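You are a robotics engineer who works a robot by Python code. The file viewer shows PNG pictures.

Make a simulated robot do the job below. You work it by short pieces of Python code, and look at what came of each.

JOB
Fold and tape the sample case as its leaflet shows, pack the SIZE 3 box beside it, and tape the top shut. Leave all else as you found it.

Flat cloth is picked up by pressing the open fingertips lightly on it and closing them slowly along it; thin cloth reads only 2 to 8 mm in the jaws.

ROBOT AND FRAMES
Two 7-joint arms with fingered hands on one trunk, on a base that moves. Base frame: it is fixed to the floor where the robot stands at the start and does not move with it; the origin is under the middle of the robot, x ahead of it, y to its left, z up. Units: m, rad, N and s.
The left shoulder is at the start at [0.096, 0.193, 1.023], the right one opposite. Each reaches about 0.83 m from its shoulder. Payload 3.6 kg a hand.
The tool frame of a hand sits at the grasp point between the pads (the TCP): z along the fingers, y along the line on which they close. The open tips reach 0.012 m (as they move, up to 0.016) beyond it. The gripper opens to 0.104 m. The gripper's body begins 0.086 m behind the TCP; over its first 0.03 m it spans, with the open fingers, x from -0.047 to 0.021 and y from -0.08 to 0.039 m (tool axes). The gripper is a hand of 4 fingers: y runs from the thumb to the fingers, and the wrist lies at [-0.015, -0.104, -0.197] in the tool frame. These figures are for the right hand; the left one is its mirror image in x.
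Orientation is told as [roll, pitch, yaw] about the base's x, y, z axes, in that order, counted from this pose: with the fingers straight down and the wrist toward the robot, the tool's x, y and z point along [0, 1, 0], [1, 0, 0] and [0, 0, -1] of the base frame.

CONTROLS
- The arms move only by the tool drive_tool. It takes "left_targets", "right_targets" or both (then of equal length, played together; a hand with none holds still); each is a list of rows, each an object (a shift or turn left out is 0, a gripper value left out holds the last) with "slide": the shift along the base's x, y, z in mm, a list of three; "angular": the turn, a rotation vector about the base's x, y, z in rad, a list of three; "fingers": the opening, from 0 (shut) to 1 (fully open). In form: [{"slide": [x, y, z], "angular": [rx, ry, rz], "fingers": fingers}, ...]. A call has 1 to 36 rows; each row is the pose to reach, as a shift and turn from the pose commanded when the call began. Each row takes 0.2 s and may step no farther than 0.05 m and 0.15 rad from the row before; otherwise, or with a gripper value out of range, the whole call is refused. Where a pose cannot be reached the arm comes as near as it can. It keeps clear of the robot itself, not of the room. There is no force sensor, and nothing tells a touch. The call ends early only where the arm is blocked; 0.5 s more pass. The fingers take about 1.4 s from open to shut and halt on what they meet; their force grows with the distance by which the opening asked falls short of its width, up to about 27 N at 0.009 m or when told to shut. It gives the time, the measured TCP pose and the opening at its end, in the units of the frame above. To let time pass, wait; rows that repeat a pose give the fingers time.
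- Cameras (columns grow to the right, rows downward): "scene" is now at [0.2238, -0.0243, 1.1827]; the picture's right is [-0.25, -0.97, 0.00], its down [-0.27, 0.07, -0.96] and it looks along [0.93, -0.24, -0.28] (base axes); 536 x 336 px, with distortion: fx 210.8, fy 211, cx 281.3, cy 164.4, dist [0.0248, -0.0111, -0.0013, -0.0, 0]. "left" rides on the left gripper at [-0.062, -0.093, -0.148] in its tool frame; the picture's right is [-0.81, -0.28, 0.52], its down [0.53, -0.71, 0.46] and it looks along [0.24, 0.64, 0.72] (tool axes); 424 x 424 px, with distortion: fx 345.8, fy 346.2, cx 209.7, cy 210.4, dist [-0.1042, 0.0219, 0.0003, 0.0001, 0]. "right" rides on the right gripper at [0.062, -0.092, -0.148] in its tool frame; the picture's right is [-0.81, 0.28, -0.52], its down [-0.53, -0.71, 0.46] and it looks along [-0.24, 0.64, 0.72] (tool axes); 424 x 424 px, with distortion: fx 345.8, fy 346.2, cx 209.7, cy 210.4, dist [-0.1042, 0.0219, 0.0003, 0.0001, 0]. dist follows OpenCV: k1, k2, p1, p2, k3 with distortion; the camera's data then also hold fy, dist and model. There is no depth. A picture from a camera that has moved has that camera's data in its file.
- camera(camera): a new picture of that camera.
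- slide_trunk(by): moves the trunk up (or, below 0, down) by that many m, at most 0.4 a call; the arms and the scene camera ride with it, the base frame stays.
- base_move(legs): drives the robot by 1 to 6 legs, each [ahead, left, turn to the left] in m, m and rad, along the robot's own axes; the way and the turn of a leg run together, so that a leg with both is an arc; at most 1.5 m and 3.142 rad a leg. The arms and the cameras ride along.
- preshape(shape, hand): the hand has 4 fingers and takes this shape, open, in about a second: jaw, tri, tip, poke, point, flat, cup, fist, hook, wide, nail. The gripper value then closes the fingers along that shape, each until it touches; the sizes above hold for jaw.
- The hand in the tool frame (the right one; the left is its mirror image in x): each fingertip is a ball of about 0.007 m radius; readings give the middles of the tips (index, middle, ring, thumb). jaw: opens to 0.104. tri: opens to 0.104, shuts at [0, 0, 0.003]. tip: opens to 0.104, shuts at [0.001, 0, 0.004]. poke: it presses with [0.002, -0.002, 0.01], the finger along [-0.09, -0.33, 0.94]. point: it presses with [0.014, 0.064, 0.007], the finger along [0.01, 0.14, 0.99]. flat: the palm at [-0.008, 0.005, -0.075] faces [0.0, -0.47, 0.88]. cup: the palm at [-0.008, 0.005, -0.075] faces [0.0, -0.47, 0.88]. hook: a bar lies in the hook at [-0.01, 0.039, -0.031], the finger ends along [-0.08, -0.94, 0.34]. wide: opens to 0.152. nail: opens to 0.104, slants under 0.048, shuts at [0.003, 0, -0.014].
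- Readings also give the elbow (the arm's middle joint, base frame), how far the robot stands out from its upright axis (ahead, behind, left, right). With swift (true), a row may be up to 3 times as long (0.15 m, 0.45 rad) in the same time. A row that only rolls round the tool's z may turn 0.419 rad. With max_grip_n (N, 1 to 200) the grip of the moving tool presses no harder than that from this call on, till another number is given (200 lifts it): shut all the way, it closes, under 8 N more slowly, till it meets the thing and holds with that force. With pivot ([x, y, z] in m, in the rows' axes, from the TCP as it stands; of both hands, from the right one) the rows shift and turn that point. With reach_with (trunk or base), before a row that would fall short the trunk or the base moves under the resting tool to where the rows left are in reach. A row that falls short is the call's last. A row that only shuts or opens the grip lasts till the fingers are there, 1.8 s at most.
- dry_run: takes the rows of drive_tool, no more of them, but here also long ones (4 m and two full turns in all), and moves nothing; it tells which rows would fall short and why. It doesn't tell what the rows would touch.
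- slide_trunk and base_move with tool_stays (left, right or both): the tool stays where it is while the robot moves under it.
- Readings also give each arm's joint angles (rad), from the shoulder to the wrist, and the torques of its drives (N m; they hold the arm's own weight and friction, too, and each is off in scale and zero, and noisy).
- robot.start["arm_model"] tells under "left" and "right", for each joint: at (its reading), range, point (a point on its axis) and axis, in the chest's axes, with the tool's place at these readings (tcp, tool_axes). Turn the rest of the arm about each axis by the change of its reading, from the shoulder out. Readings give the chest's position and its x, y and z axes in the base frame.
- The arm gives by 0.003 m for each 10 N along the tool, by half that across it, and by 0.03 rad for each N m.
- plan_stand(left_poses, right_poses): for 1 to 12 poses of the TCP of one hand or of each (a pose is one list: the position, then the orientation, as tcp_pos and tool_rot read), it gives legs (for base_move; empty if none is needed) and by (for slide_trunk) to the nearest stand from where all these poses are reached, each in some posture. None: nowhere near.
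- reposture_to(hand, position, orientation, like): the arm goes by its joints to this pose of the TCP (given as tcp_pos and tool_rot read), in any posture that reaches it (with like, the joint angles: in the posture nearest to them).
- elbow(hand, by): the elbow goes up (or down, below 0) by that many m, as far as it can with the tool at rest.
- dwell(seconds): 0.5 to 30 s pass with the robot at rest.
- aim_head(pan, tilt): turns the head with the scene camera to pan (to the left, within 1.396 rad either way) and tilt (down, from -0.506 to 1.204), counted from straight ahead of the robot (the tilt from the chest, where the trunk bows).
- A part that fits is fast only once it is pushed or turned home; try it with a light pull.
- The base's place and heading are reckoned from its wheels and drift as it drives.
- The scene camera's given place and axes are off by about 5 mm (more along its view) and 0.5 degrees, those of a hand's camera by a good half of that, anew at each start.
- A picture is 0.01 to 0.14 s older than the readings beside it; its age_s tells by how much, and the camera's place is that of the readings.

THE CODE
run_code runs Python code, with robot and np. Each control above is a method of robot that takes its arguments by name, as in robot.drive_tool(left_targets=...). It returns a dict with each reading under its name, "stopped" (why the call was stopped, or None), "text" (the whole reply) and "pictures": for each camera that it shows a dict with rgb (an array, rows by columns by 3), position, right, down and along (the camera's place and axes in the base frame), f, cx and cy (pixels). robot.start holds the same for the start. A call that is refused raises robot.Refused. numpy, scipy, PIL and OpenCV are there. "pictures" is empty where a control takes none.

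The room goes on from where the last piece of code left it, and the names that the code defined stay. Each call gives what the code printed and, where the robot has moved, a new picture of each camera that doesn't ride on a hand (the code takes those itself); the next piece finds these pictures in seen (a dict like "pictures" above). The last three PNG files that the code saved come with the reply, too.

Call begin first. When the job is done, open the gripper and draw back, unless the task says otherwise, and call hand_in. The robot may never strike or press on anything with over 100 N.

Request:
begin()

```text
The code runs in /workdir/runs/start0.
t: 0.0
left_tcp_pos: [0.5256, 0.2472, 0.9751]
left_tool_rot: [-0.001, 0.0, 0.0]
left_opening: 0.1034
left_shape: jaw
left_fingertips: [[-0.0062, 0.058, 0.0032], [0.0109, 0.0595, 0.0039], [0.028, 0.06, -0.0003], [-0.0001, -0.0588, 0.0015]]
left_joint angles: [1.77, 0.813, -0.407, 2.035, 1.028, -2.011, 0.679]
left_joint torques: [14.63, 5.21, 4.68, 0.15, -0.07, 0.74, -0.09]
left_elbow: [0.3075, 0.4127, 0.9496]
right_tcp_pos: [0.5171, -0.2542, 1.0022]
right_tool_rot: [0.0, -0.002, -0.001]
right_opening: 0.1036
right_shape: jaw
right_fingertips: [[0.006, 0.0587, 0.0029], [-0.0107, 0.0594, 0.0041], [-0.0277, 0.0589, -0.0002], [0.0006, -0.0596, 0.0019]]
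right_joint angles: [0.377, 2.229, 0.534, 2.009, 1.761, -0.988, 0.833]
right_joint torques: [9.01, 7.46, 6.37, -4.27, -0.59, 0.55, -0.01]
right_elbow: [0.1744, -0.4309, 1.2086]
trunk travel left (down, up): [-0.25, 0.286]
robot x, y, heading: [0.0013, -0.0003, 0.001]
stands out: [0.602, 0.292, 0.49, 0.509]
chest position: [0.0804, 0.0003, 1.0339]
chest axes: [[0.8012, 0.0, -0.5984], [0.0, 1.0, 0.0], [0.5984, 0.0, 0.8012]]
head pan, tilt: [-0.255, 0.284]
at 0 s; pictures: scene
```

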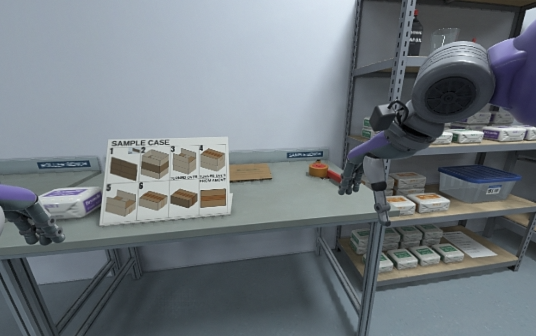

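```python
import cv2, json
from PIL import Image
print(robot.start.keys())
print(robot.start['arm_model'])
def save(p,name,s=2):
    im=Image.fromarray(p['rgb']); im=im.resize((im.width*s,im.height*s),Image.LANCZOS); im.save(name)
r=robot.aim_head(pan=0.0,tilt=0.4)
print(r['pictures'].keys()); 
p=r['pictures']['scene']; print({k:v for k,v in p.items() if k!='rgb'})
save(p,'a.png',3)
r=robot.aim_head(pan=0.5,tilt=0.4)
save(r['pictures']['scene'],'b.png',3)
```

```text
dict_keys(['stopped', 'text', 't', 'left_tcp_pos', 'left_tool_rot', 'left_opening', 'left_shape', 'left_fingertips', 'left_joint angles', 'left_joint torques', 'left_elbow', 'right_tcp_pos', 'right_tool_rot', 'right_opening', 'right_shape', 'right_fingertips', 'right_joint angles', 'right_joint torques', 'right_elbow', 'trunk travel left (down, up)', 'robot x, y, heading', 'stands out', 'chest position', 'chest axes', 'head pan, tilt', 'pictures', 'arm_model'])
{'left': {'at': [1.76959, 0.81315, -0.40736, 2.0347, 1.0273, -2.0101, 0.67911], 'range': [[-1.15192, 2.96706], [-0.40143, 2.56563], [-2.56563, 2.56563], [0.03491, 2.51327], [-2.86234, 2.86234], [-2.00713, 2.00713], [-3.00197, 3.00197]], 'point': [[0.02, 0.1246, 0.0], [0.02, 0.1926, 0.0], [0.0831, 0.2606, 0.0127], [0.2332, 0.4113, 0.0702], [0.2326, 0.3743, 0.1595], [0.1912, 0.263, 0.3152], [0.244, 0.263, 0.2999]], 'axis': [[0.0, -1.0, 0.0], [-0.1975, 0.0, 0.9803], [-0.6737, -0.7264, -0.1357], [0.7321, -0.631, -0.2567], [0.2113, 0.5685, -0.7951], [-0.1757, -0.7781, -0.6031], [-0.9601, 0.0, 0.2797]], 'slides': [False, False, False, False, False, False, False], 'tcp': [0.3929, 0.248, 0.2197], 'tool_axes': [[0.0, 1.0, 0.0], [0.8012, 0.0, 0.5984], [0.5984, 0.0, -0.8012]]}, 'right': {'at': [0.37734, 2.22966, 0.53494, 2.00818, 1.76069, -0.98768, 0.83217], 'range':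 [[-1.15192, 2.96706], [-0.40143, 2.56563], [-2.56563, 2.56563], [0.03491, 2.51327], [-2.86234, 2.86234], [-2.00713, 2.00713], [-3.00197, 3.00197]], 'point': [[0.02, -0.1246, 0.0], [0.02, -0.1926, 0.0], [-0.0011, -0.2666, 0.0533], [-0.0314, -0.4302, 0.1977], [0.0339, -0.3903, 0.2568], [0.1681, -0.2694, 0.3323], [0.2209, -0.2694, 0.317]], 'axis': [[0.0, -1.0, 0.0], [-0.9297, 0.0, -0.3684], [-0.2255, -0.7907, 0.5691], [-0.7245, 0.5267, 0.4446], [0.6855, 0.6176, 0.3855], [0.2071, -0.673, 0.71], [0.9601, 0.0004, -0.2797]], 'slides': [False, False, False, False, False, False, False], 'tcp': [0.3698, -0.2543, 0.2368], 'tool_axes': [[-0.0005, 1.0, -0.0003], [0.8012, 0.0005, 0.5985], [0.5985, 0.0001, -0.8012]]}}
dict_keys([])
Traceback (most recent call last):
  File "code1", line 10, in <module>
    p=r['pictures']['scene']; print({k:v for k,v in p.items() if k!='rgb'})
      ~~~~~~~~~~~~~^^^^^^^^^
KeyError: 'scene'
at 1 s; pictures: scene
```

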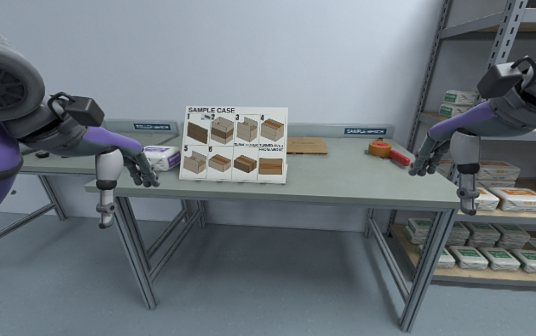

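```python
r=robot.camera(camera='scene')
print(r.keys())
p=r['pictures']['scene']; print({k:v for k,v in p.items() if k!='rgb'})
save(p,'a.png',3)
for h in ['left','right']:
    p=robot.camera(camera=h)['pictures'][h]; print({k:v for k,v in p.items() if k!='rgb'})
    save(p,h+'.png',2)
```

```text
dict_keys(['stopped', 'text', 'taken', 'pictures'])
{'position': array([ 2.2600e-01, -1.0000e-04,  1.1715e+00]), 'right': array([-0.001, -1.   ,  0.   ]), 'down': array([-3.906e-01,  4.000e-04, -9.206e-01]), 'along': array([ 9.206e-01, -9.000e-04, -3.906e-01]), 'f': 210.8, 'cx': 281.3, 'cy': 164.4, 'fy': 211.0, 'dist': array([ 0.0248, -0.0111, -0.0013, -0.    ,  0.    ]), 'model': 'radial', 'age_s': 0.044}
{'position': array([0.4346, 0.1863, 1.1236]), 'right': array([-0.2748, -0.8106, -0.5171]), 'down': array([-0.7142,  0.5321, -0.4547]), 'along': array([ 0.6438,  0.2444, -0.7252]), 'f': 345.8, 'cx': 209.7, 'cy': 210.4, 'fy': 346.2, 'dist': array([-1.042e-01,  2.190e-02,  3.000e-04,  1.000e-04,  0.000e+00]), 'model': 'radial', 'age_s': 0.045}
{'position': array([ 0.4255, -0.192 ,  1.1523]), 'right': array([ 0.2746, -0.8109,  0.5168]), 'down': array([-0.7135, -0.5321, -0.4559]), 'along': array([ 0.6446, -0.2435, -0.7247]), 'f': 345.8, 'cx': 209.7, 'cy': 210.4, 'fy': 346.2, 'dist': array([-1.042e-01,  2.190e-02,  3.000e-04,  1.000e-04,  0.000e+00]), 'model': 'radial', 'age_s': 0.038}
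at 1 s; pictures: a.png, left.png, right.png
```

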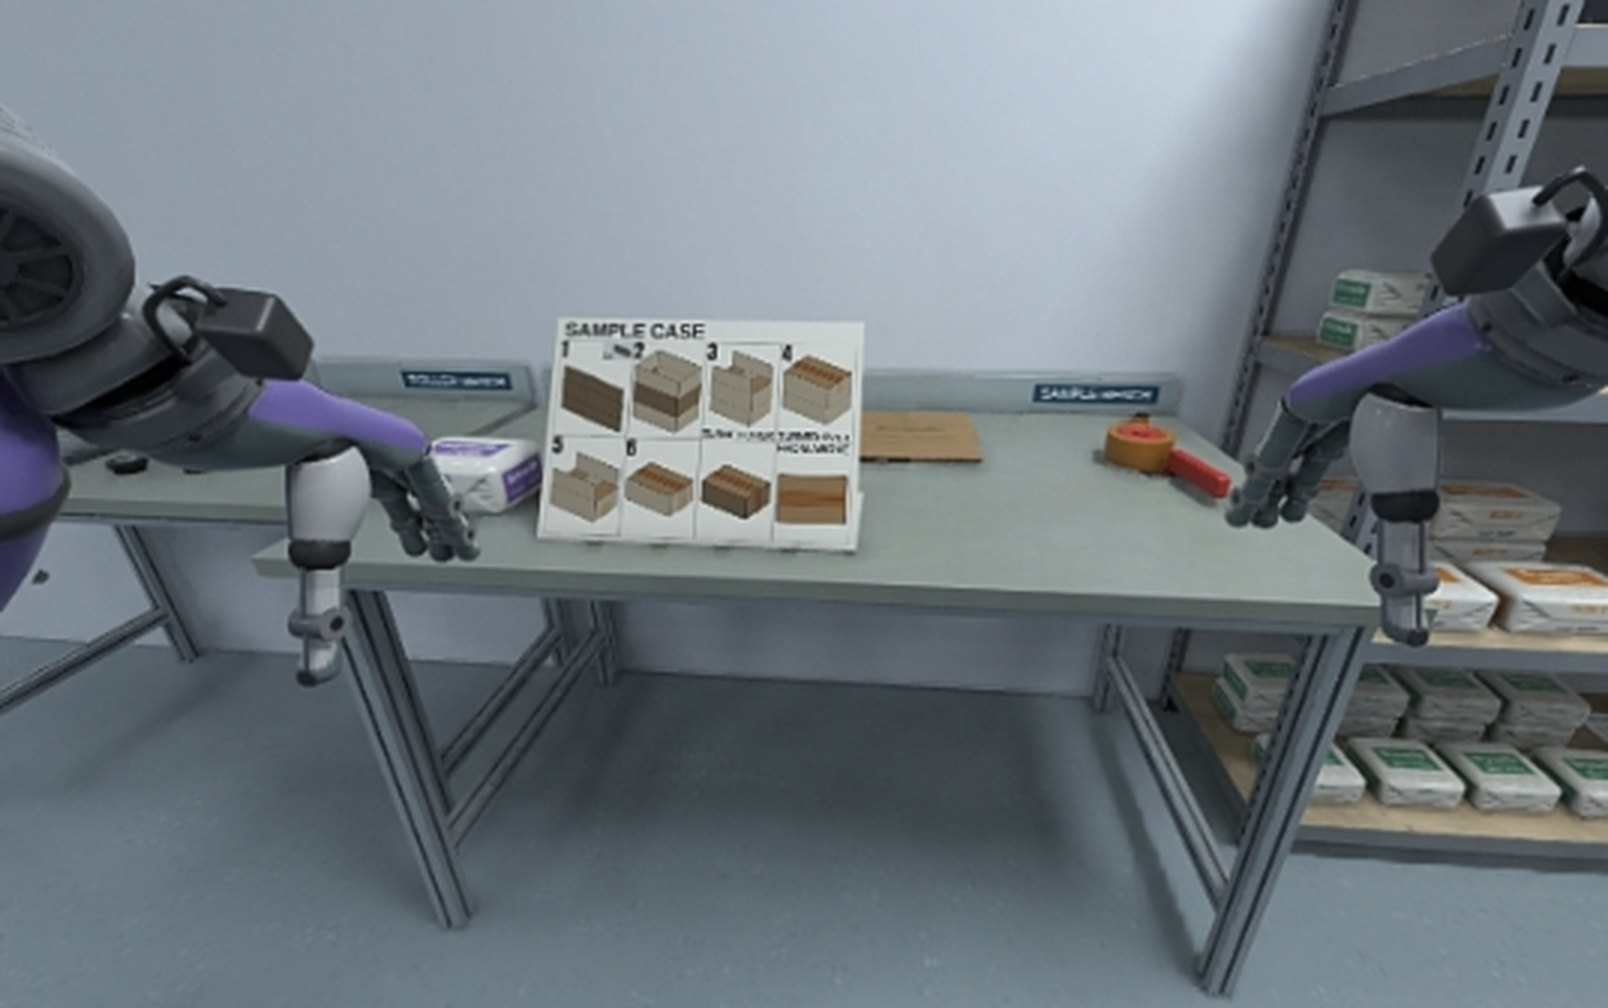

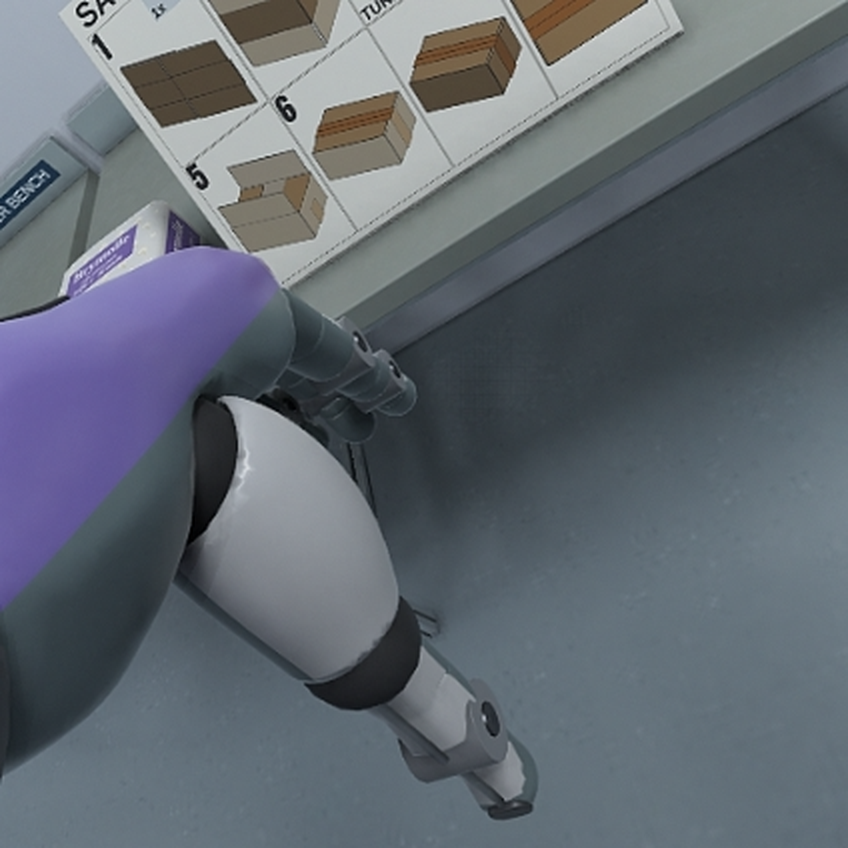

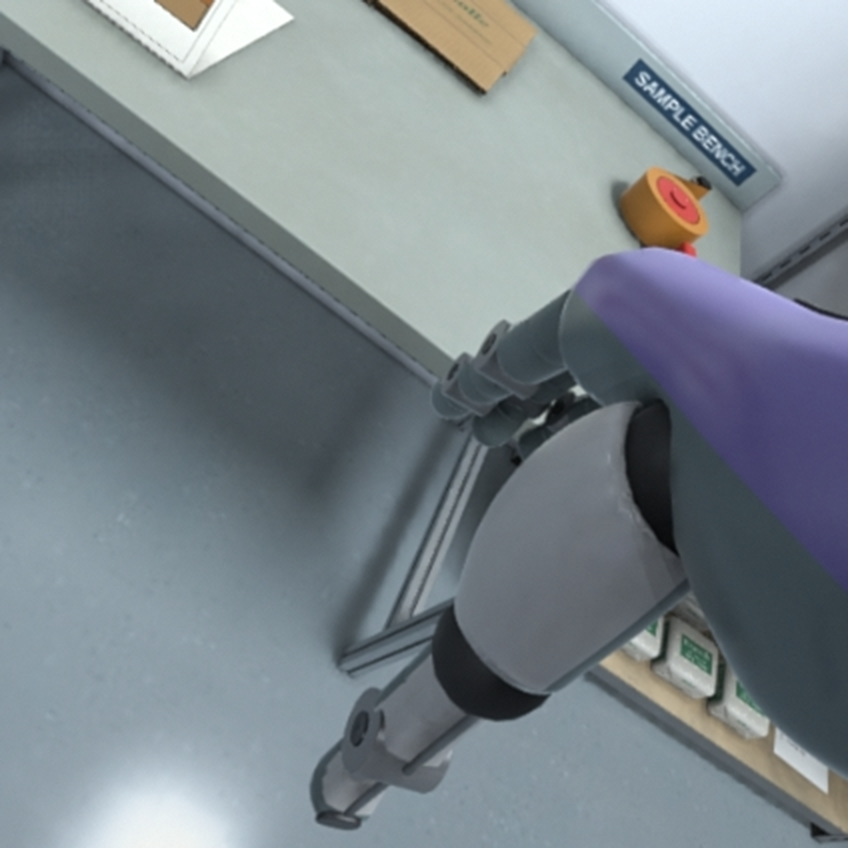

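```python
from scipy.spatial.transform import Rotation as Rot
np.set_printoptions(precision=4,suppress=True)
R0=np.array([[0,1,0],[1,0,0],[0,0,-1.]]).T
def rpy2R(rpy): return Rot.from_euler('xyz',rpy).as_matrix()@R0
def R2rpy(R): return Rot.from_matrix(R@R0.T).as_euler('xyz')
def Kof(p): return np.array([[p['f'],0,p['cx']],[0,p.get('fy',p['f']),p['cy']],[0,0,1.]])
def Rc(p): return np.array([p['right'],p['down'],p['along']]).T
def ray(p,u,v):
    x=cv2.undistortPoints(np.array([[[u,v]]],float),Kof(p),np.array(p['dist'],float))[0,0]
    d=Rc(p)@np.array([x[0],x[1],1.]); return np.array(p['position']),d/np.linalg.norm(d)
def onz(p,u,v,z):
    o,d=ray(p,u,v); return o+d*(z-o[2])/d[2]
def onplane(p,u,v,P,n):
    o,d=ray(p,u,v); n=np.array(n,float); return o+d*((np.array(P)-o)@n)/(d@n)
def proj(p,X):
    X=np.atleast_2d(np.array(X,float)); Xc=(X-p['position'])@Rc(p)
    uv,_=cv2.projectPoints(Xc,np.zeros(3),np.zeros(3),Kof(p),np.array(p['dist'],float)); return uv[:,0]
def tri(*obs):
    A=np.zeros((3,3));b=np.zeros(3);rs=[]
    for p,u,v in obs:
        o,d=ray(p,u,v);M=np.eye(3)-np.outer(d,d);A+=M;b+=M@o;rs.append((o,M))
    X=np.linalg.solve(A,b); return X,[round(float(np.linalg.norm(M@(X-o))),4) for o,M in rs]
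def cam(c): return robot.camera(camera=c)['pictures'][c]
def crop(p,name,u0,v0,u1,v1,s=6):
    im=Image.fromarray(p['rgb']).crop((u0,v0,u1,v1)); im=im.resize((im.width*s,im.height*s),Image.BICUBIC); im.save(name)
S=cam('scene');L=cam('left');Rr=cam('right')
print('leaflet BR',tri((S,856/3,549/3),(L,682/2,33/2),(Rr,188/2,78/2)))
print('case FR',tri((S,982/3,458/3),(Rr,487/2,91/2)))
print('case BR',tri((S,972/3,413/3),(Rr,535/2,33/2)))
print('tape',tri((S,1140/3,432/3),(Rr,678/2,198/2)))
print('foot',onz(S,1216/3,992/3,0),onz(S,455/3,925/3,0))
```

```text
leaflet BR (array([ 0.9315, -0.0174,  0.7856]), [0.0092, 0.0065, 0.0037])
case FR (array([ 1.2493, -0.2414,  0.7959]), [0.007, 0.007])
case BR (array([ 1.4431, -0.2582,  0.8196]), [0.0079, 0.0079])
tape (array([ 1.2635, -0.5101,  0.8384]), [0.0062, 0.0062])
foot [ 0.876  -0.6153  0.    ] [0.9864 0.7028 0.    ]
at 1 s; pictures: none, as the robot has not moved
```

```python
r=robot.slide_trunk(by=0.15); print(r['text'])
r=robot.base_move(legs=[[0.25,0.0,0]]); print(r['text'])
r=robot.aim_head(pan=0.2,tilt=0.6)
S2=cam('scene'); save(S2,'a.png',3); print(S2['position'],S2['along'])
L=cam('left'); save(L,'left.png',2)
Rr=cam('right'); save(Rr,'right.png',2)
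```

```text
t: 3.6
left_tcp_pos: [0.5259, 0.2476, 1.125]
left_tool_rot: [-0.003, 0.003, 0.0]
left_opening: 0.1034
left_shape: jaw
left_fingertips: [[-0.0062, 0.058, 0.0032], [0.0109, 0.0595, 0.0039], [0.028, 0.06, -0.0003], [-0.0001, -0.0588, 0.0015]]
left_joint angles: [1.653, 0.742, -0.412, 1.925, 0.951, -2.012, 0.6]
left_joint torques: [16.34, 4.3, 4.34, 0.39, -0.05, 0.66, -0.09]
left_elbow: [0.2993, 0.3932, 1.0956]
right_tcp_pos: [0.5175, -0.2548, 1.1521]
right_tool_rot: [0.001, 0.003, 0.002]
right_opening: 0.1036
right_shape: jaw
right_fingertips: [[0.006, 0.0587, 0.0029], [-0.0107, 0.0594, 0.0041], [-0.0277, 0.0589, -0.0002], [0.0006, -0.0596, 0.0019]]
right_joint angles: [0.161, 2.292, 0.555, 1.902, 1.81, -0.956, 0.775]
right_joint torques: [10.16, 6.62, 6.28, -4.31, -0.47, 0.54, 0.01]
right_elbow: [0.1666, -0.4174, 1.366]
trunk travel left (down, up): [-0.4, 0.136]
robot x, y, heading: [0.0013, -0.0003, 0.001]
stands out: [0.603, 0.26, 0.473, 0.496]
chest position: [0.0531, -0.0011, 1.1762]
chest axes: [[0.8807, 0.0, -0.4737], [0.0, 1.0, 0.0], [0.4737, 0.0, 0.8807]]
head pan, tilt: [-0.002, 0.401]
t: 5.9
left_tcp_pos: [0.764, 0.2523, 1.1254]
left_tool_rot: [-0.002, 0.002, 0.004]
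left_opening: 0.1034
left_shape: jaw
left_fingertips: [[-0.0062, 0.058, 0.0032], [0.0109, 0.0595, 0.0039], [0.028, 0.06, -0.0003], [-0.0001, -0.0588, 0.0015]]
left_joint angles: [1.653, 0.742, -0.41, 1.925, 0.951, -2.012, 0.6]
left_joint torques: [16.13, 4.6, 4.49, 0.41, -0.09, 0.73, -0.1]
left_elbow: [0.5372, 0.3966, 1.0957]
right_tcp_pos: [0.7586, -0.2515, 1.1541]
right_tool_rot: [0.003, 0.003, 0.007]
right_opening: 0.1036
right_shape: jaw
right_fingertips: [[0.006, 0.0587, 0.0029], [-0.0107, 0.0594, 0.0041], [-0.0277, 0.0589, -0.0002], [0.0006, -0.0596, 0.0019]]
right_joint angles: [0.162, 2.292, 0.555, 1.902, 1.81, -0.956, 0.777]
right_joint torques: [9.73, 6.91, 5.8, -4.14, -0.51, 0.63, 0.03]
right_elbow: [0.4074, -0.4137, 1.362]
trunk travel left (down, up): [-0.4, 0.136]
robot x, y, heading: [0.2416, 0.0011, -0.001]
stands out: [0.602, 0.26, 0.473, 0.496]
chest position: [0.2925, 0.0019, 1.1757]
chest axes: [[0.8809, 0.0031, -0.4733], [-0.0035, 1.0, 0.0], [0.4733, 0.0017, 0.8809]]
head pan, tilt: [-0.002, 0.401]
[0.4242 0.0203 1.3011] [ 0.808   0.1679 -0.5648]
at 7 s; pictures: scene, a.png, left.png, right.png
```

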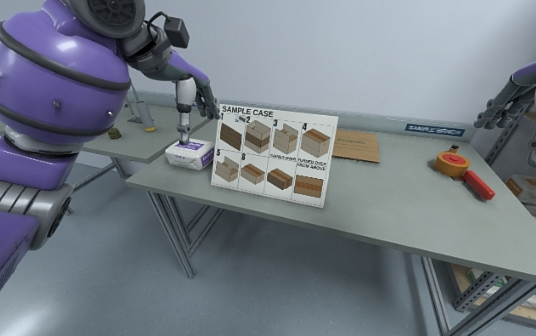

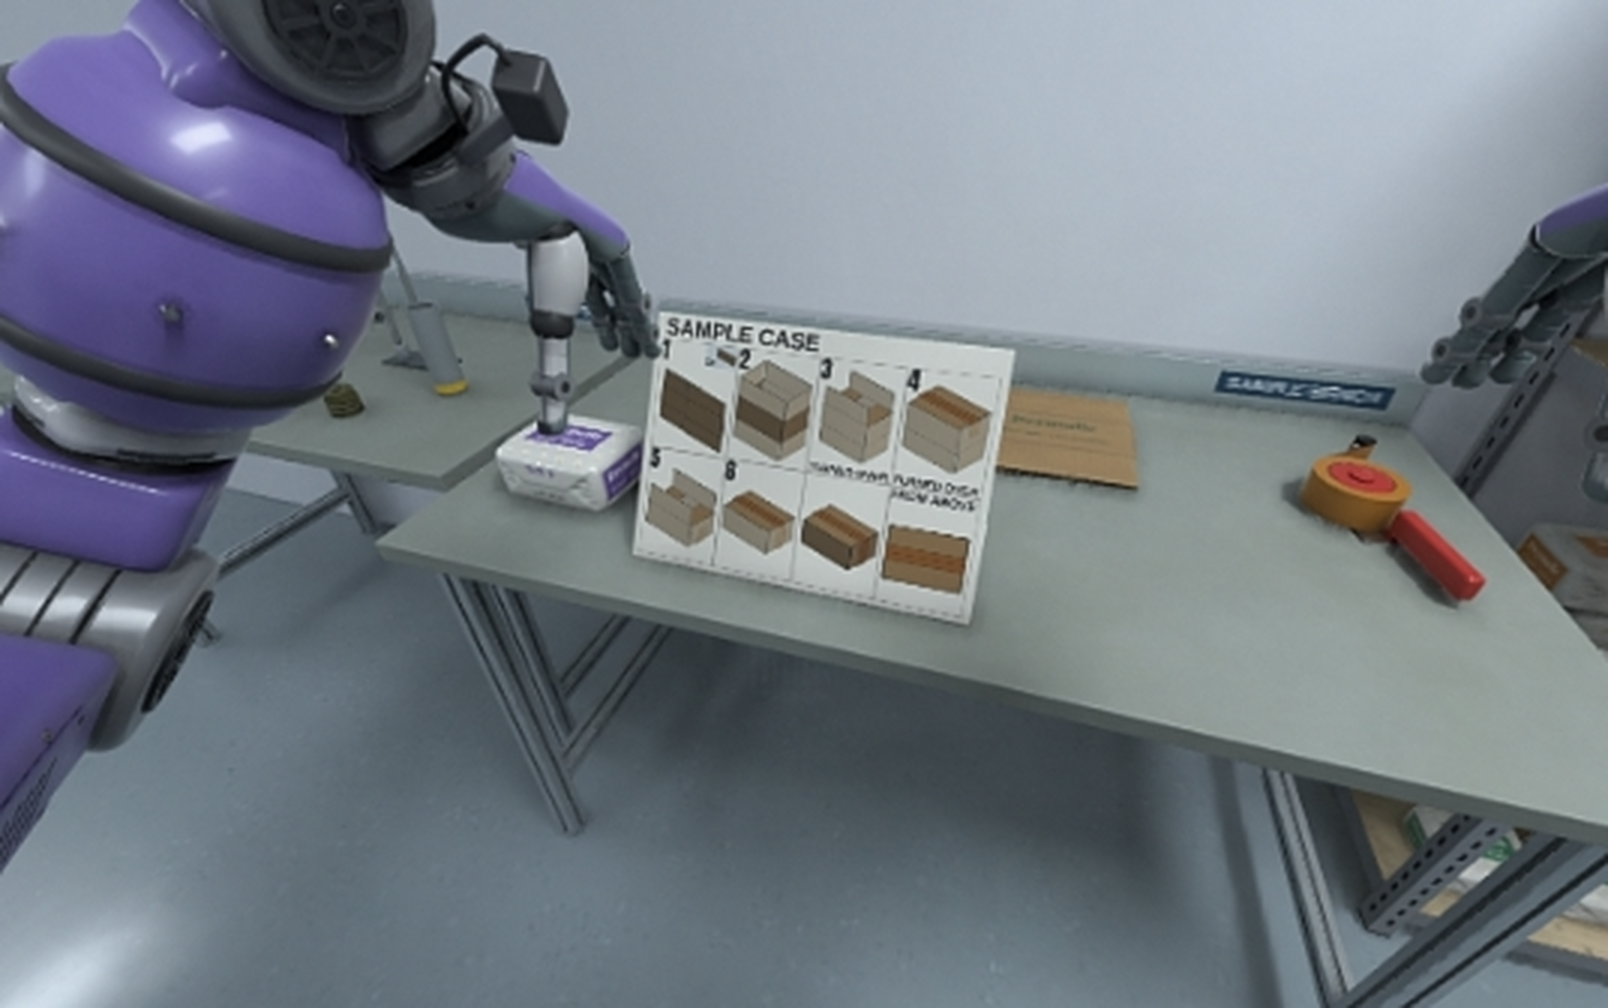

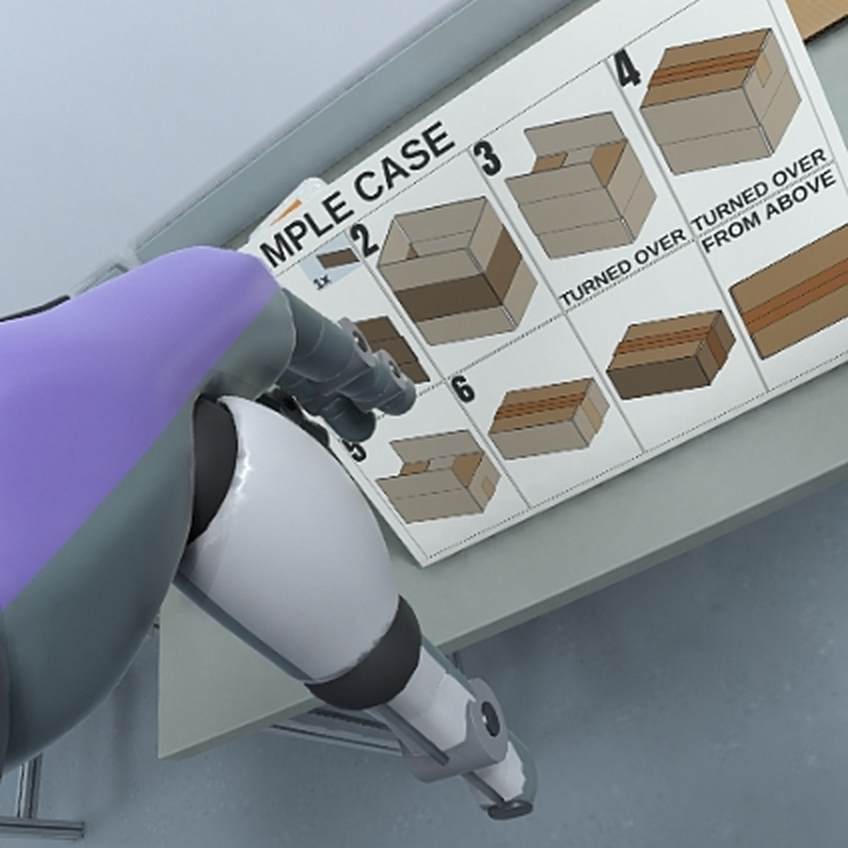

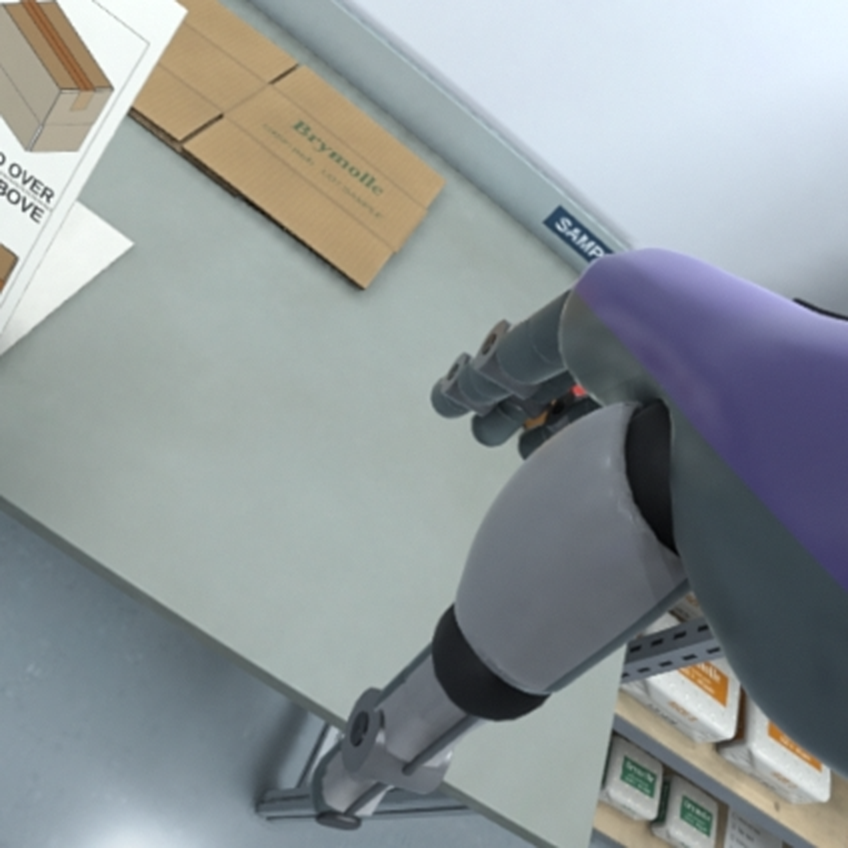

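```python
ST={}
CMD={}
def upd(r,sync=False):
    for k,v in r.items():
        if k not in('pictures','text'): ST[k]=v
    if sync:
        for h in('left','right'): CMD[h]=meas(h)
    return r
def meas(h): return np.array(ST[h+'_tcp_pos'],float), rpy2R(ST[h+'_tool_rot'])
def sync(h=None):
    for x in ([h] if h else ['left','right']): CMD[x]=meas(x)
def brief(h):
    p,R=meas(h); c=CMD[h]
    return f"{h}: p={p} rpy={np.array(ST[h+'_tool_rot'])} open={ST[h+'_opening']} err={(p-c[0])*1000} aerr={Rot.from_matrix(R@c[1].T).as_rotvec()}"
def interp(a,b,n):
    rv=Rot.from_matrix(b[1]@a[1].T).as_rotvec()
    return [(a[0]+(b[0]-a[0])*t, Rot.from_rotvec(rv*t).as_matrix()@a[1]) for t in np.arange(1,n+1)/n]
def nsteps(a,b,step,astep):
    return max(1,int(np.ceil(max(np.linalg.norm(b[0]-a[0])/step,Rot.from_matrix(b[1]@a[1].T).magnitude()/astep)-1e-9)))
def mkrows(c,poses,f=None):
    rows=[]
    for i,q in enumerate(poses):
        row={'slide':[float(x) for x in (q[0]-c[0])*1000],'angular':[float(x) for x in Rot.from_matrix(q[1]@c[1].T).as_rotvec()]}
        ff=q[2] if len(q)>2 else f
        if ff is not None: row['fingers']=float(ff)
        rows.append(row)
    return rows
def play(paths,f={},verbose=True,**kw):
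    n=max(len(v) for v in paths.values())
    paths={h:list(v)+[v[-1]]*(n-len(v)) for h,v in paths.items()}
    i=0
    while i<n:
        j=min(n,i+36)
        # keep the summed turn of a call under pi
        for h in paths:
            for k in range(i,j):
                if Rot.from_matrix(paths[h][k][1]@CMD[h][1].T).magnitude()>2.8: j=max(i+1,k);break
        a={h+'_targets':mkrows(CMD[h],paths[h][i:j],f.get(h)) for h in paths}
        r=upd(robot.drive_tool(**a,**kw))
        for h in paths: CMD[h]=paths[h][j-1][:2]
        extra=[l for l in r['text'].split('\n') if not any(l.startswith(s) for s in('t:','left_','right_','trunk travel','robot x','stands out','chest ','head pan'))]
        if extra: print('NOTE',extra)
        if r['stopped']:
            print('STOPPED',r['stopped'])
            for h in paths: print(brief(h)); sync(h)
            return False
        i=j
    if verbose:
        for h in paths: print(brief(h))
    return True
def tgt(h,p=None,R=None,d=None):
    c=CMD[h]
    p=c[0].copy() if p is None else np.array(p,float)
    if d is not None: p=p+np.array(d,float)
    if R is None: R=c[1]
    R=np.array(R,float)
    if R.shape==(3,): R=rpy2R(R)
    return p,R
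def go(h,p=None,R=None,d=None,f=None,step=0.035,astep=0.12,**kw):
    b=tgt(h,p,R,d); n=nsteps(CMD[h],b,step,astep)
    return play({h:interp(CMD[h],b,n)},{h:f},**kw)
def go2(l,r,fl=None,fr=None,step=0.035,astep=0.12,**kw):
    n=max(nsteps(CMD['left'],l,step,astep),nsteps(CMD['right'],r,step,astep))
    return play({'left':interp(CMD['left'],l,n),'right':interp(CMD['right'],r,n)},{'left':fl,'right':fr},**kw)
def dry(h,poses):
    rows=mkrows(CMD[h],poses); r=robot.dry_run(**{h+'_targets':rows}); return r['text']
def grip(h,f,**kw): return play({h:[CMD[h]]},{h:f},**kw)
CAMT={'left':(np.array([-0.062,-0.093,-0.148]),np.array([[-0.81,-0.28,0.52],[0.53,-0.71,0.46],[0.24,0.64,0.72]]).T),
      'right':(np.array([0.062,-0.092,-0.148]),np.array([[-0.81,0.28,-0.52],[-0.53,-0.71,0.46],[-0.24,0.64,0.72]]).T)}
upd(robot.dwell(seconds=0.5),True)
for h,p in(('left',L),('right',Rr)):
    P,R=meas(h); CAMT[h]=(R.T@(p['position']-P),R.T@Rc(p)); print(CAMT[h])
print('leaflet',tri((S2,969/3,623/3),(S,856/3,549/3)),tri((S2,634/3,553/3),(S,537/3,538/3),(L,422/2,567/2)),tri((S2,1014/3,351/3),(S,863/3,323/3),(Rr,187/2,10/2)),tri((S2,660/3,312/3),(S,558/3,318/3)))
print('case',tri((S2,1139/3,487/3),(S,982/3,458/3),(Rr,364/2,289/2)),tri((S2,1130/3,401/3),(Rr,444/2,182/2)))
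print('table',tri((S2,378/3,541/3),(S,253/3,557/3),(L,160/2,757/2)))
```

```text
(array([-0.0634, -0.0928, -0.148 ]), array([[-0.8104,  0.5333,  0.2427],
       [-0.2767, -0.7135,  0.6436],
       [ 0.5164,  0.4545,  0.7258]]))
(array([ 0.0639, -0.0925, -0.1478]), array([[-0.8107, -0.531 , -0.2466],
       [ 0.2709, -0.7136,  0.6461],
       [-0.519 ,  0.457 ,  0.7223]]))
leaflet (array([ 0.9292, -0.0147,  0.797 ]), [0.0013, 0.0013]) (array([0.9527, 0.391 , 0.803 ]), [0.0035, 0.0019, 0.0017]) (array([ 1.0757, -0.0278,  1.0488]), [0.0028, 0.004, 0.0064]) (array([1.103 , 0.3824, 1.0541]), [0.0004, 0.0004])
case (array([ 1.2212, -0.2349,  0.8103]), [0.0043, 0.004, 0.0081]) (array([ 1.476 , -0.2591,  0.8173]), [0.0062, 0.0062])
table (array([0.9197, 0.7213, 0.793 ]), [0.0043, 0.0024, 0.0044])
at 8 s; pictures: scene
```

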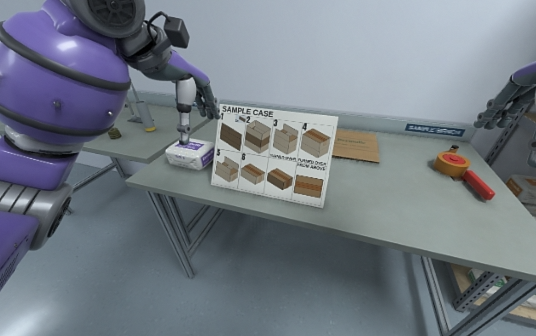

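```python
def rectify(p,O,ex,ey,w,h,ppm):
    ex=np.array(ex,float);ey=np.array(ey,float)
    us,vs=np.meshgrid(np.arange(int(w*ppm))/ppm,np.arange(int(h*ppm))/ppm)
    X=np.array(O)+us[...,None]*ex+vs[...,None]*ey
    Xc=(X-p['position'])@Rc(p)
    x=Xc[...,0]/Xc[...,2];y=Xc[...,1]/Xc[...,2];k1,k2,p1,p2,k3=p['dist'];r2=x*x+y*y
    g=1+k1*r2+k2*r2*r2+k3*r2**3
    xd=x*g+2*p1*x*y+p2*(r2+2*x*x);yd=y*g+p1*(r2+2*y*y)+2*p2*x*y
    mu=(xd*p['f']+p['cx']).astype(np.float32);mv=(yd*p['fy']+p['cy']).astype(np.float32)
    bad=(Xc[...,2]<0.01)|(r2>2.4);mu[bad]=-10
    return cv2.remap(p['rgb'],mu,mv,cv2.INTER_CUBIC)
TL=np.array([1.103,0.3824,1.0541]);TR=np.array([1.078,-0.026,1.05]);BL=np.array([0.9527,0.391,0.803])
ex=(TR-TL)/np.linalg.norm(TR-TL);ey=BL-TL;ey-=ex*(ex@ey);ey/=np.linalg.norm(ey)
go('left',p=[0.84,0.30,1.0],R=[0,-0.15,0])
L1=cam('left');Image.fromarray(rectify(L1,TL-0.01*ex-0.01*ey,ex,ey,0.43,0.31,3000)).save('a.png')
go('left',p=[0.84,0.12,1.0],R=[0,-0.15,0])
L2=cam('left');Image.fromarray(rectify(L2,TL-0.01*ex-0.01*ey,ex,ey,0.43,0.31,3000)).save('b.png')
```

```text
NOTE ["left joints allow a turn about the tool's z of: [2.269, -2.967]"]
left: p=[0.8365 0.2966 0.9993] rpy=[ 0.    -0.145  0.002] open=0.1034 err=[-3.5 -3.4 -0.7] aerr=[-0.     0.005  0.002]
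NOTE ["left joints allow a turn about the tool's z of: [2.618, -2.618]"]
left: p=[0.8393 0.12   1.0007] rpy=[ 0.002 -0.147  0.004] open=0.1034 err=[-0.7  0.   0.7] aerr=[0.002  0.003  0.0043]
at 11 s; pictures: scene, a.png, b.png
```

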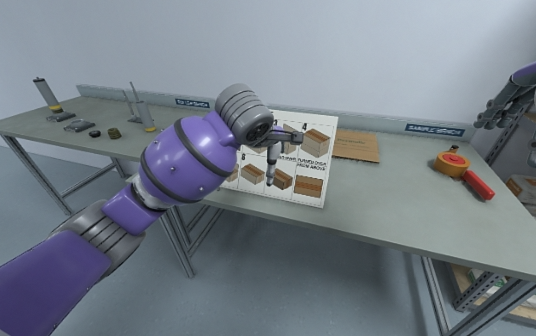

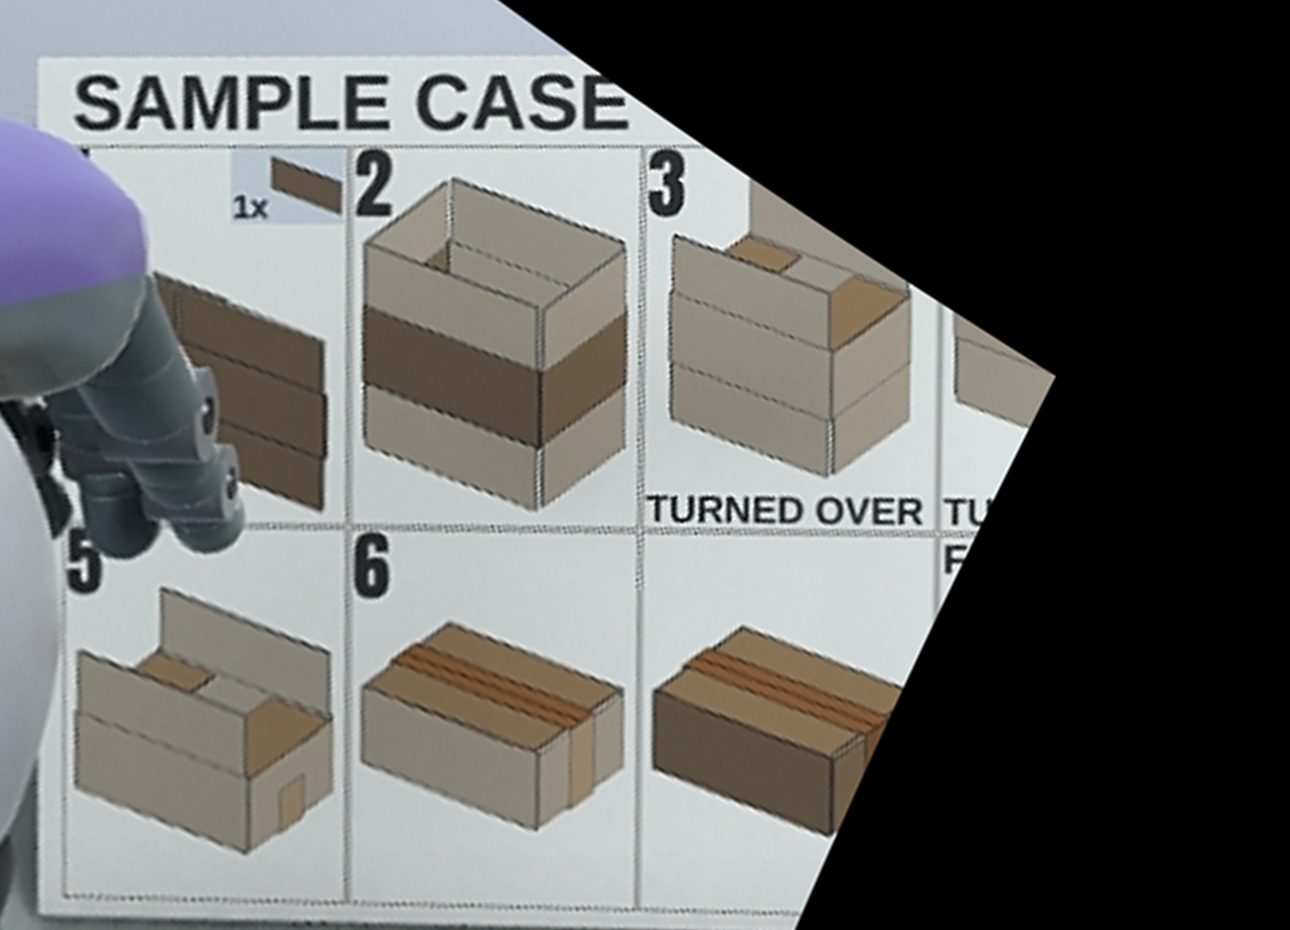

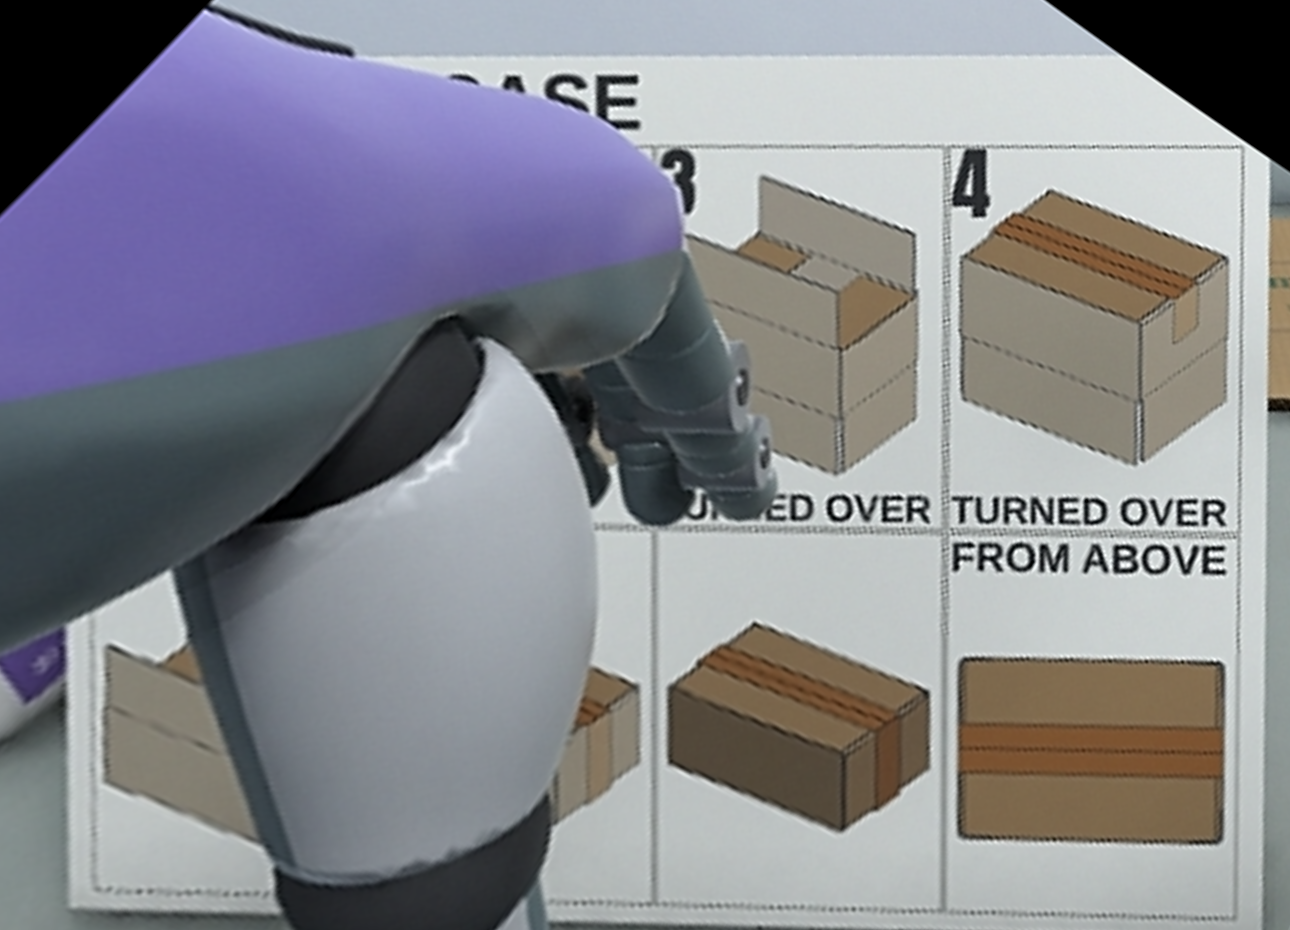

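```python
ZT=0.797
for u,v in[(378,541),(1000,690),(1600,825),(1410,428),(1600,650)]: print(onz(S2,u/3,v/3,ZT))
go('left',p=[0.84,0.50,1.10],R=[0,0,0])
L3=cam('left');save(L3,'a.png',2)
go('left',p=[0.95,0.45,1.25],R=[0,0.1,0])
L4=cam('left');save(L4,'b.png',2)
```

```text
[0.9209 0.7225 0.797 ]
[ 0.8458 -0.0465  0.797 ]
[ 0.8095 -0.5126  0.797 ]
[ 1.5162 -0.6974  0.797 ]
[ 1.0226 -0.6471  0.797 ]
NOTE ["left joints allow a turn about the tool's z of: [0.524, -1.92]"]
left: p=[0.84   0.4989 1.0997] rpy=[ 0.    -0.002 -0.001] open=0.1034 err=[ 0.  -1.1 -0.3] aerr=[-0.    -0.002 -0.001]
NOTE ['left hand out of reach, approached as far as the arm can: row 3 (row 3: the arm is stretched; short by 0.01 m and 0.0 rad)', "left joints allow a turn about the tool's z of: [0.0, -1.047]"]
left: p=[0.888  0.4774 1.1676] rpy=[ 0.002  0.04  -0.001] open=0.1034 err=[-62.   27.4 -82.4] aerr=[ 0.002  -0.06   -0.0011]
at 15 s; pictures: scene, a.png, b.png
```

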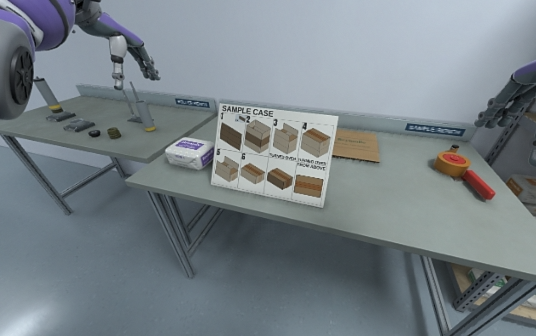

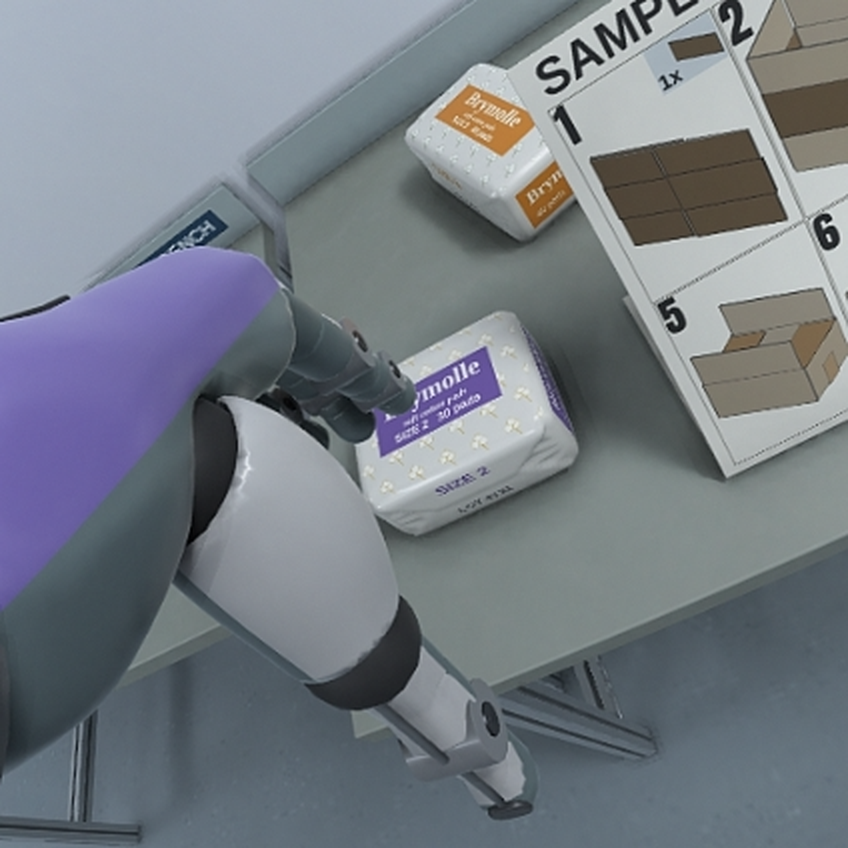

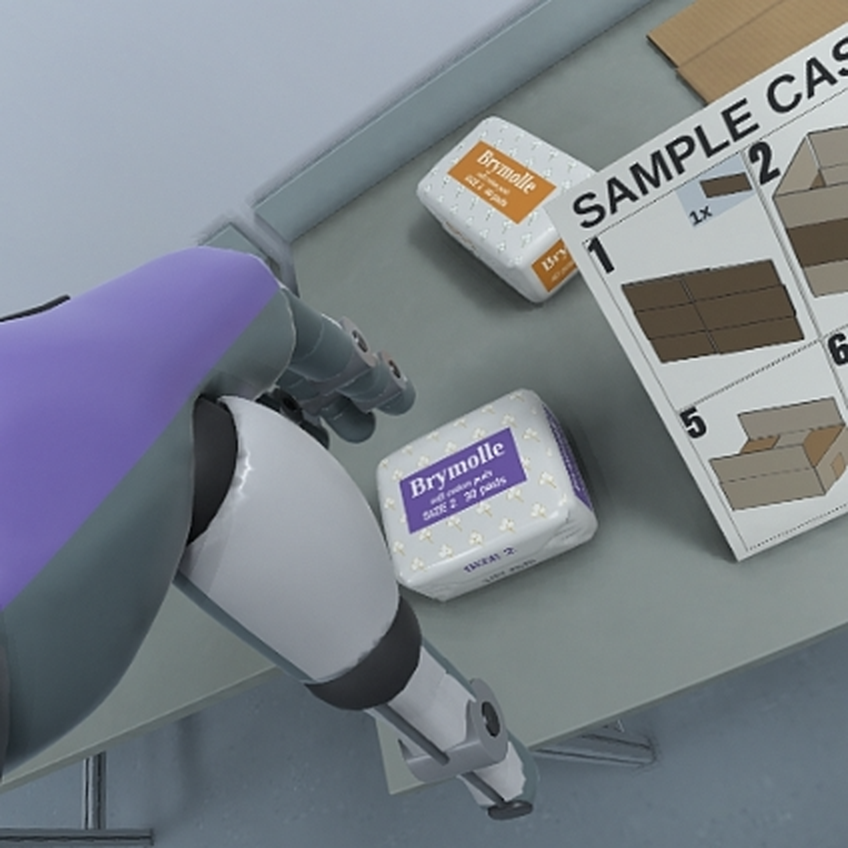

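```python
def play(paths,f={},verbose=True,**kw):
    n=max(len(v) for v in paths.values())
    paths={h:list(v)+[v[-1]]*(n-len(v)) for h,v in paths.items()}
    i=0
    while i<n:
        j=min(n,i+36)
        for h in paths:
            for k in range(i,j):
                if Rot.from_matrix(paths[h][k][1]@CMD[h][1].T).magnitude()>2.8: j=max(i+1,k);break
        a={h+'_targets':mkrows(CMD[h],paths[h][i:j],f.get(h)) for h in paths}
        r=upd(robot.drive_tool(**a,**kw))
        for h in paths: CMD[h]=paths[h][j-1][:2]
        extra=[l for l in r['text'].split('\n') if not any(l.startswith(s) for s in('t:','left_','right_','trunk travel','robot x','stands out','chest ','head pan','left joints allow','right joints allow'))]
        if extra: print('NOTE',extra)
        if r['stopped'] or any('out of reach' in l or 'short' in l for l in extra):
            print('STOPPED',r['stopped'])
            for h in paths: print(brief(h)); sync(h)
            return False
        i=j
    if verbose:
        for h in paths: print(brief(h))
    return True
sync()
crop(L4,'c.png',200,50,300,160,8)
go('left',p=[0.72,0.30,1.15],R=[0,0,0])
upd(robot.aim_head(pan=0,tilt=1.2)); P=cam('scene'); save(P,'a.png',2); print(P['position'],P['along'])
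print(ST['stands out'])
for u,v in [(208,94),(247,57),(269,152)]: print(onz(L4,u,v,0.86))
print(tri((L4,417/2,189/2),(L3,405/2,133/2)),tri((L4,492/2,116/2),(L3,478/2,63/2)),tri((L4,538/2,303/2),(L3,527/2,241/2)))
print(onz(L4,647/2,36/2,0.805))
```

```text
left: p=[0.7206 0.298  1.1489] rpy=[ 0.005 -0.002  0.004] open=0.1034 err=[ 0.6 -2.  -1.1] aerr=[ 0.005 -0.002  0.004]
[0.3922 0.002  1.2542] [ 0.3611  0.0012 -0.9325]
[0.594, 0.26, 0.542, 0.496]
[1.4608 0.4659 0.86  ]
[1.4855 0.35   0.86  ]
[1.2145 0.4235 0.86  ]
(array([1.4507, 0.4636, 0.8648]), [0.0014, 0.0014]) (array([1.4861, 0.3538, 0.8593]), [0.0009, 0.0009]) (array([1.2848, 0.4225, 0.782 ]), [0.0021, 0.0021])
[1.5129 0.1538 0.805 ]
at 18 s; pictures: scene, c.png, a.png
```

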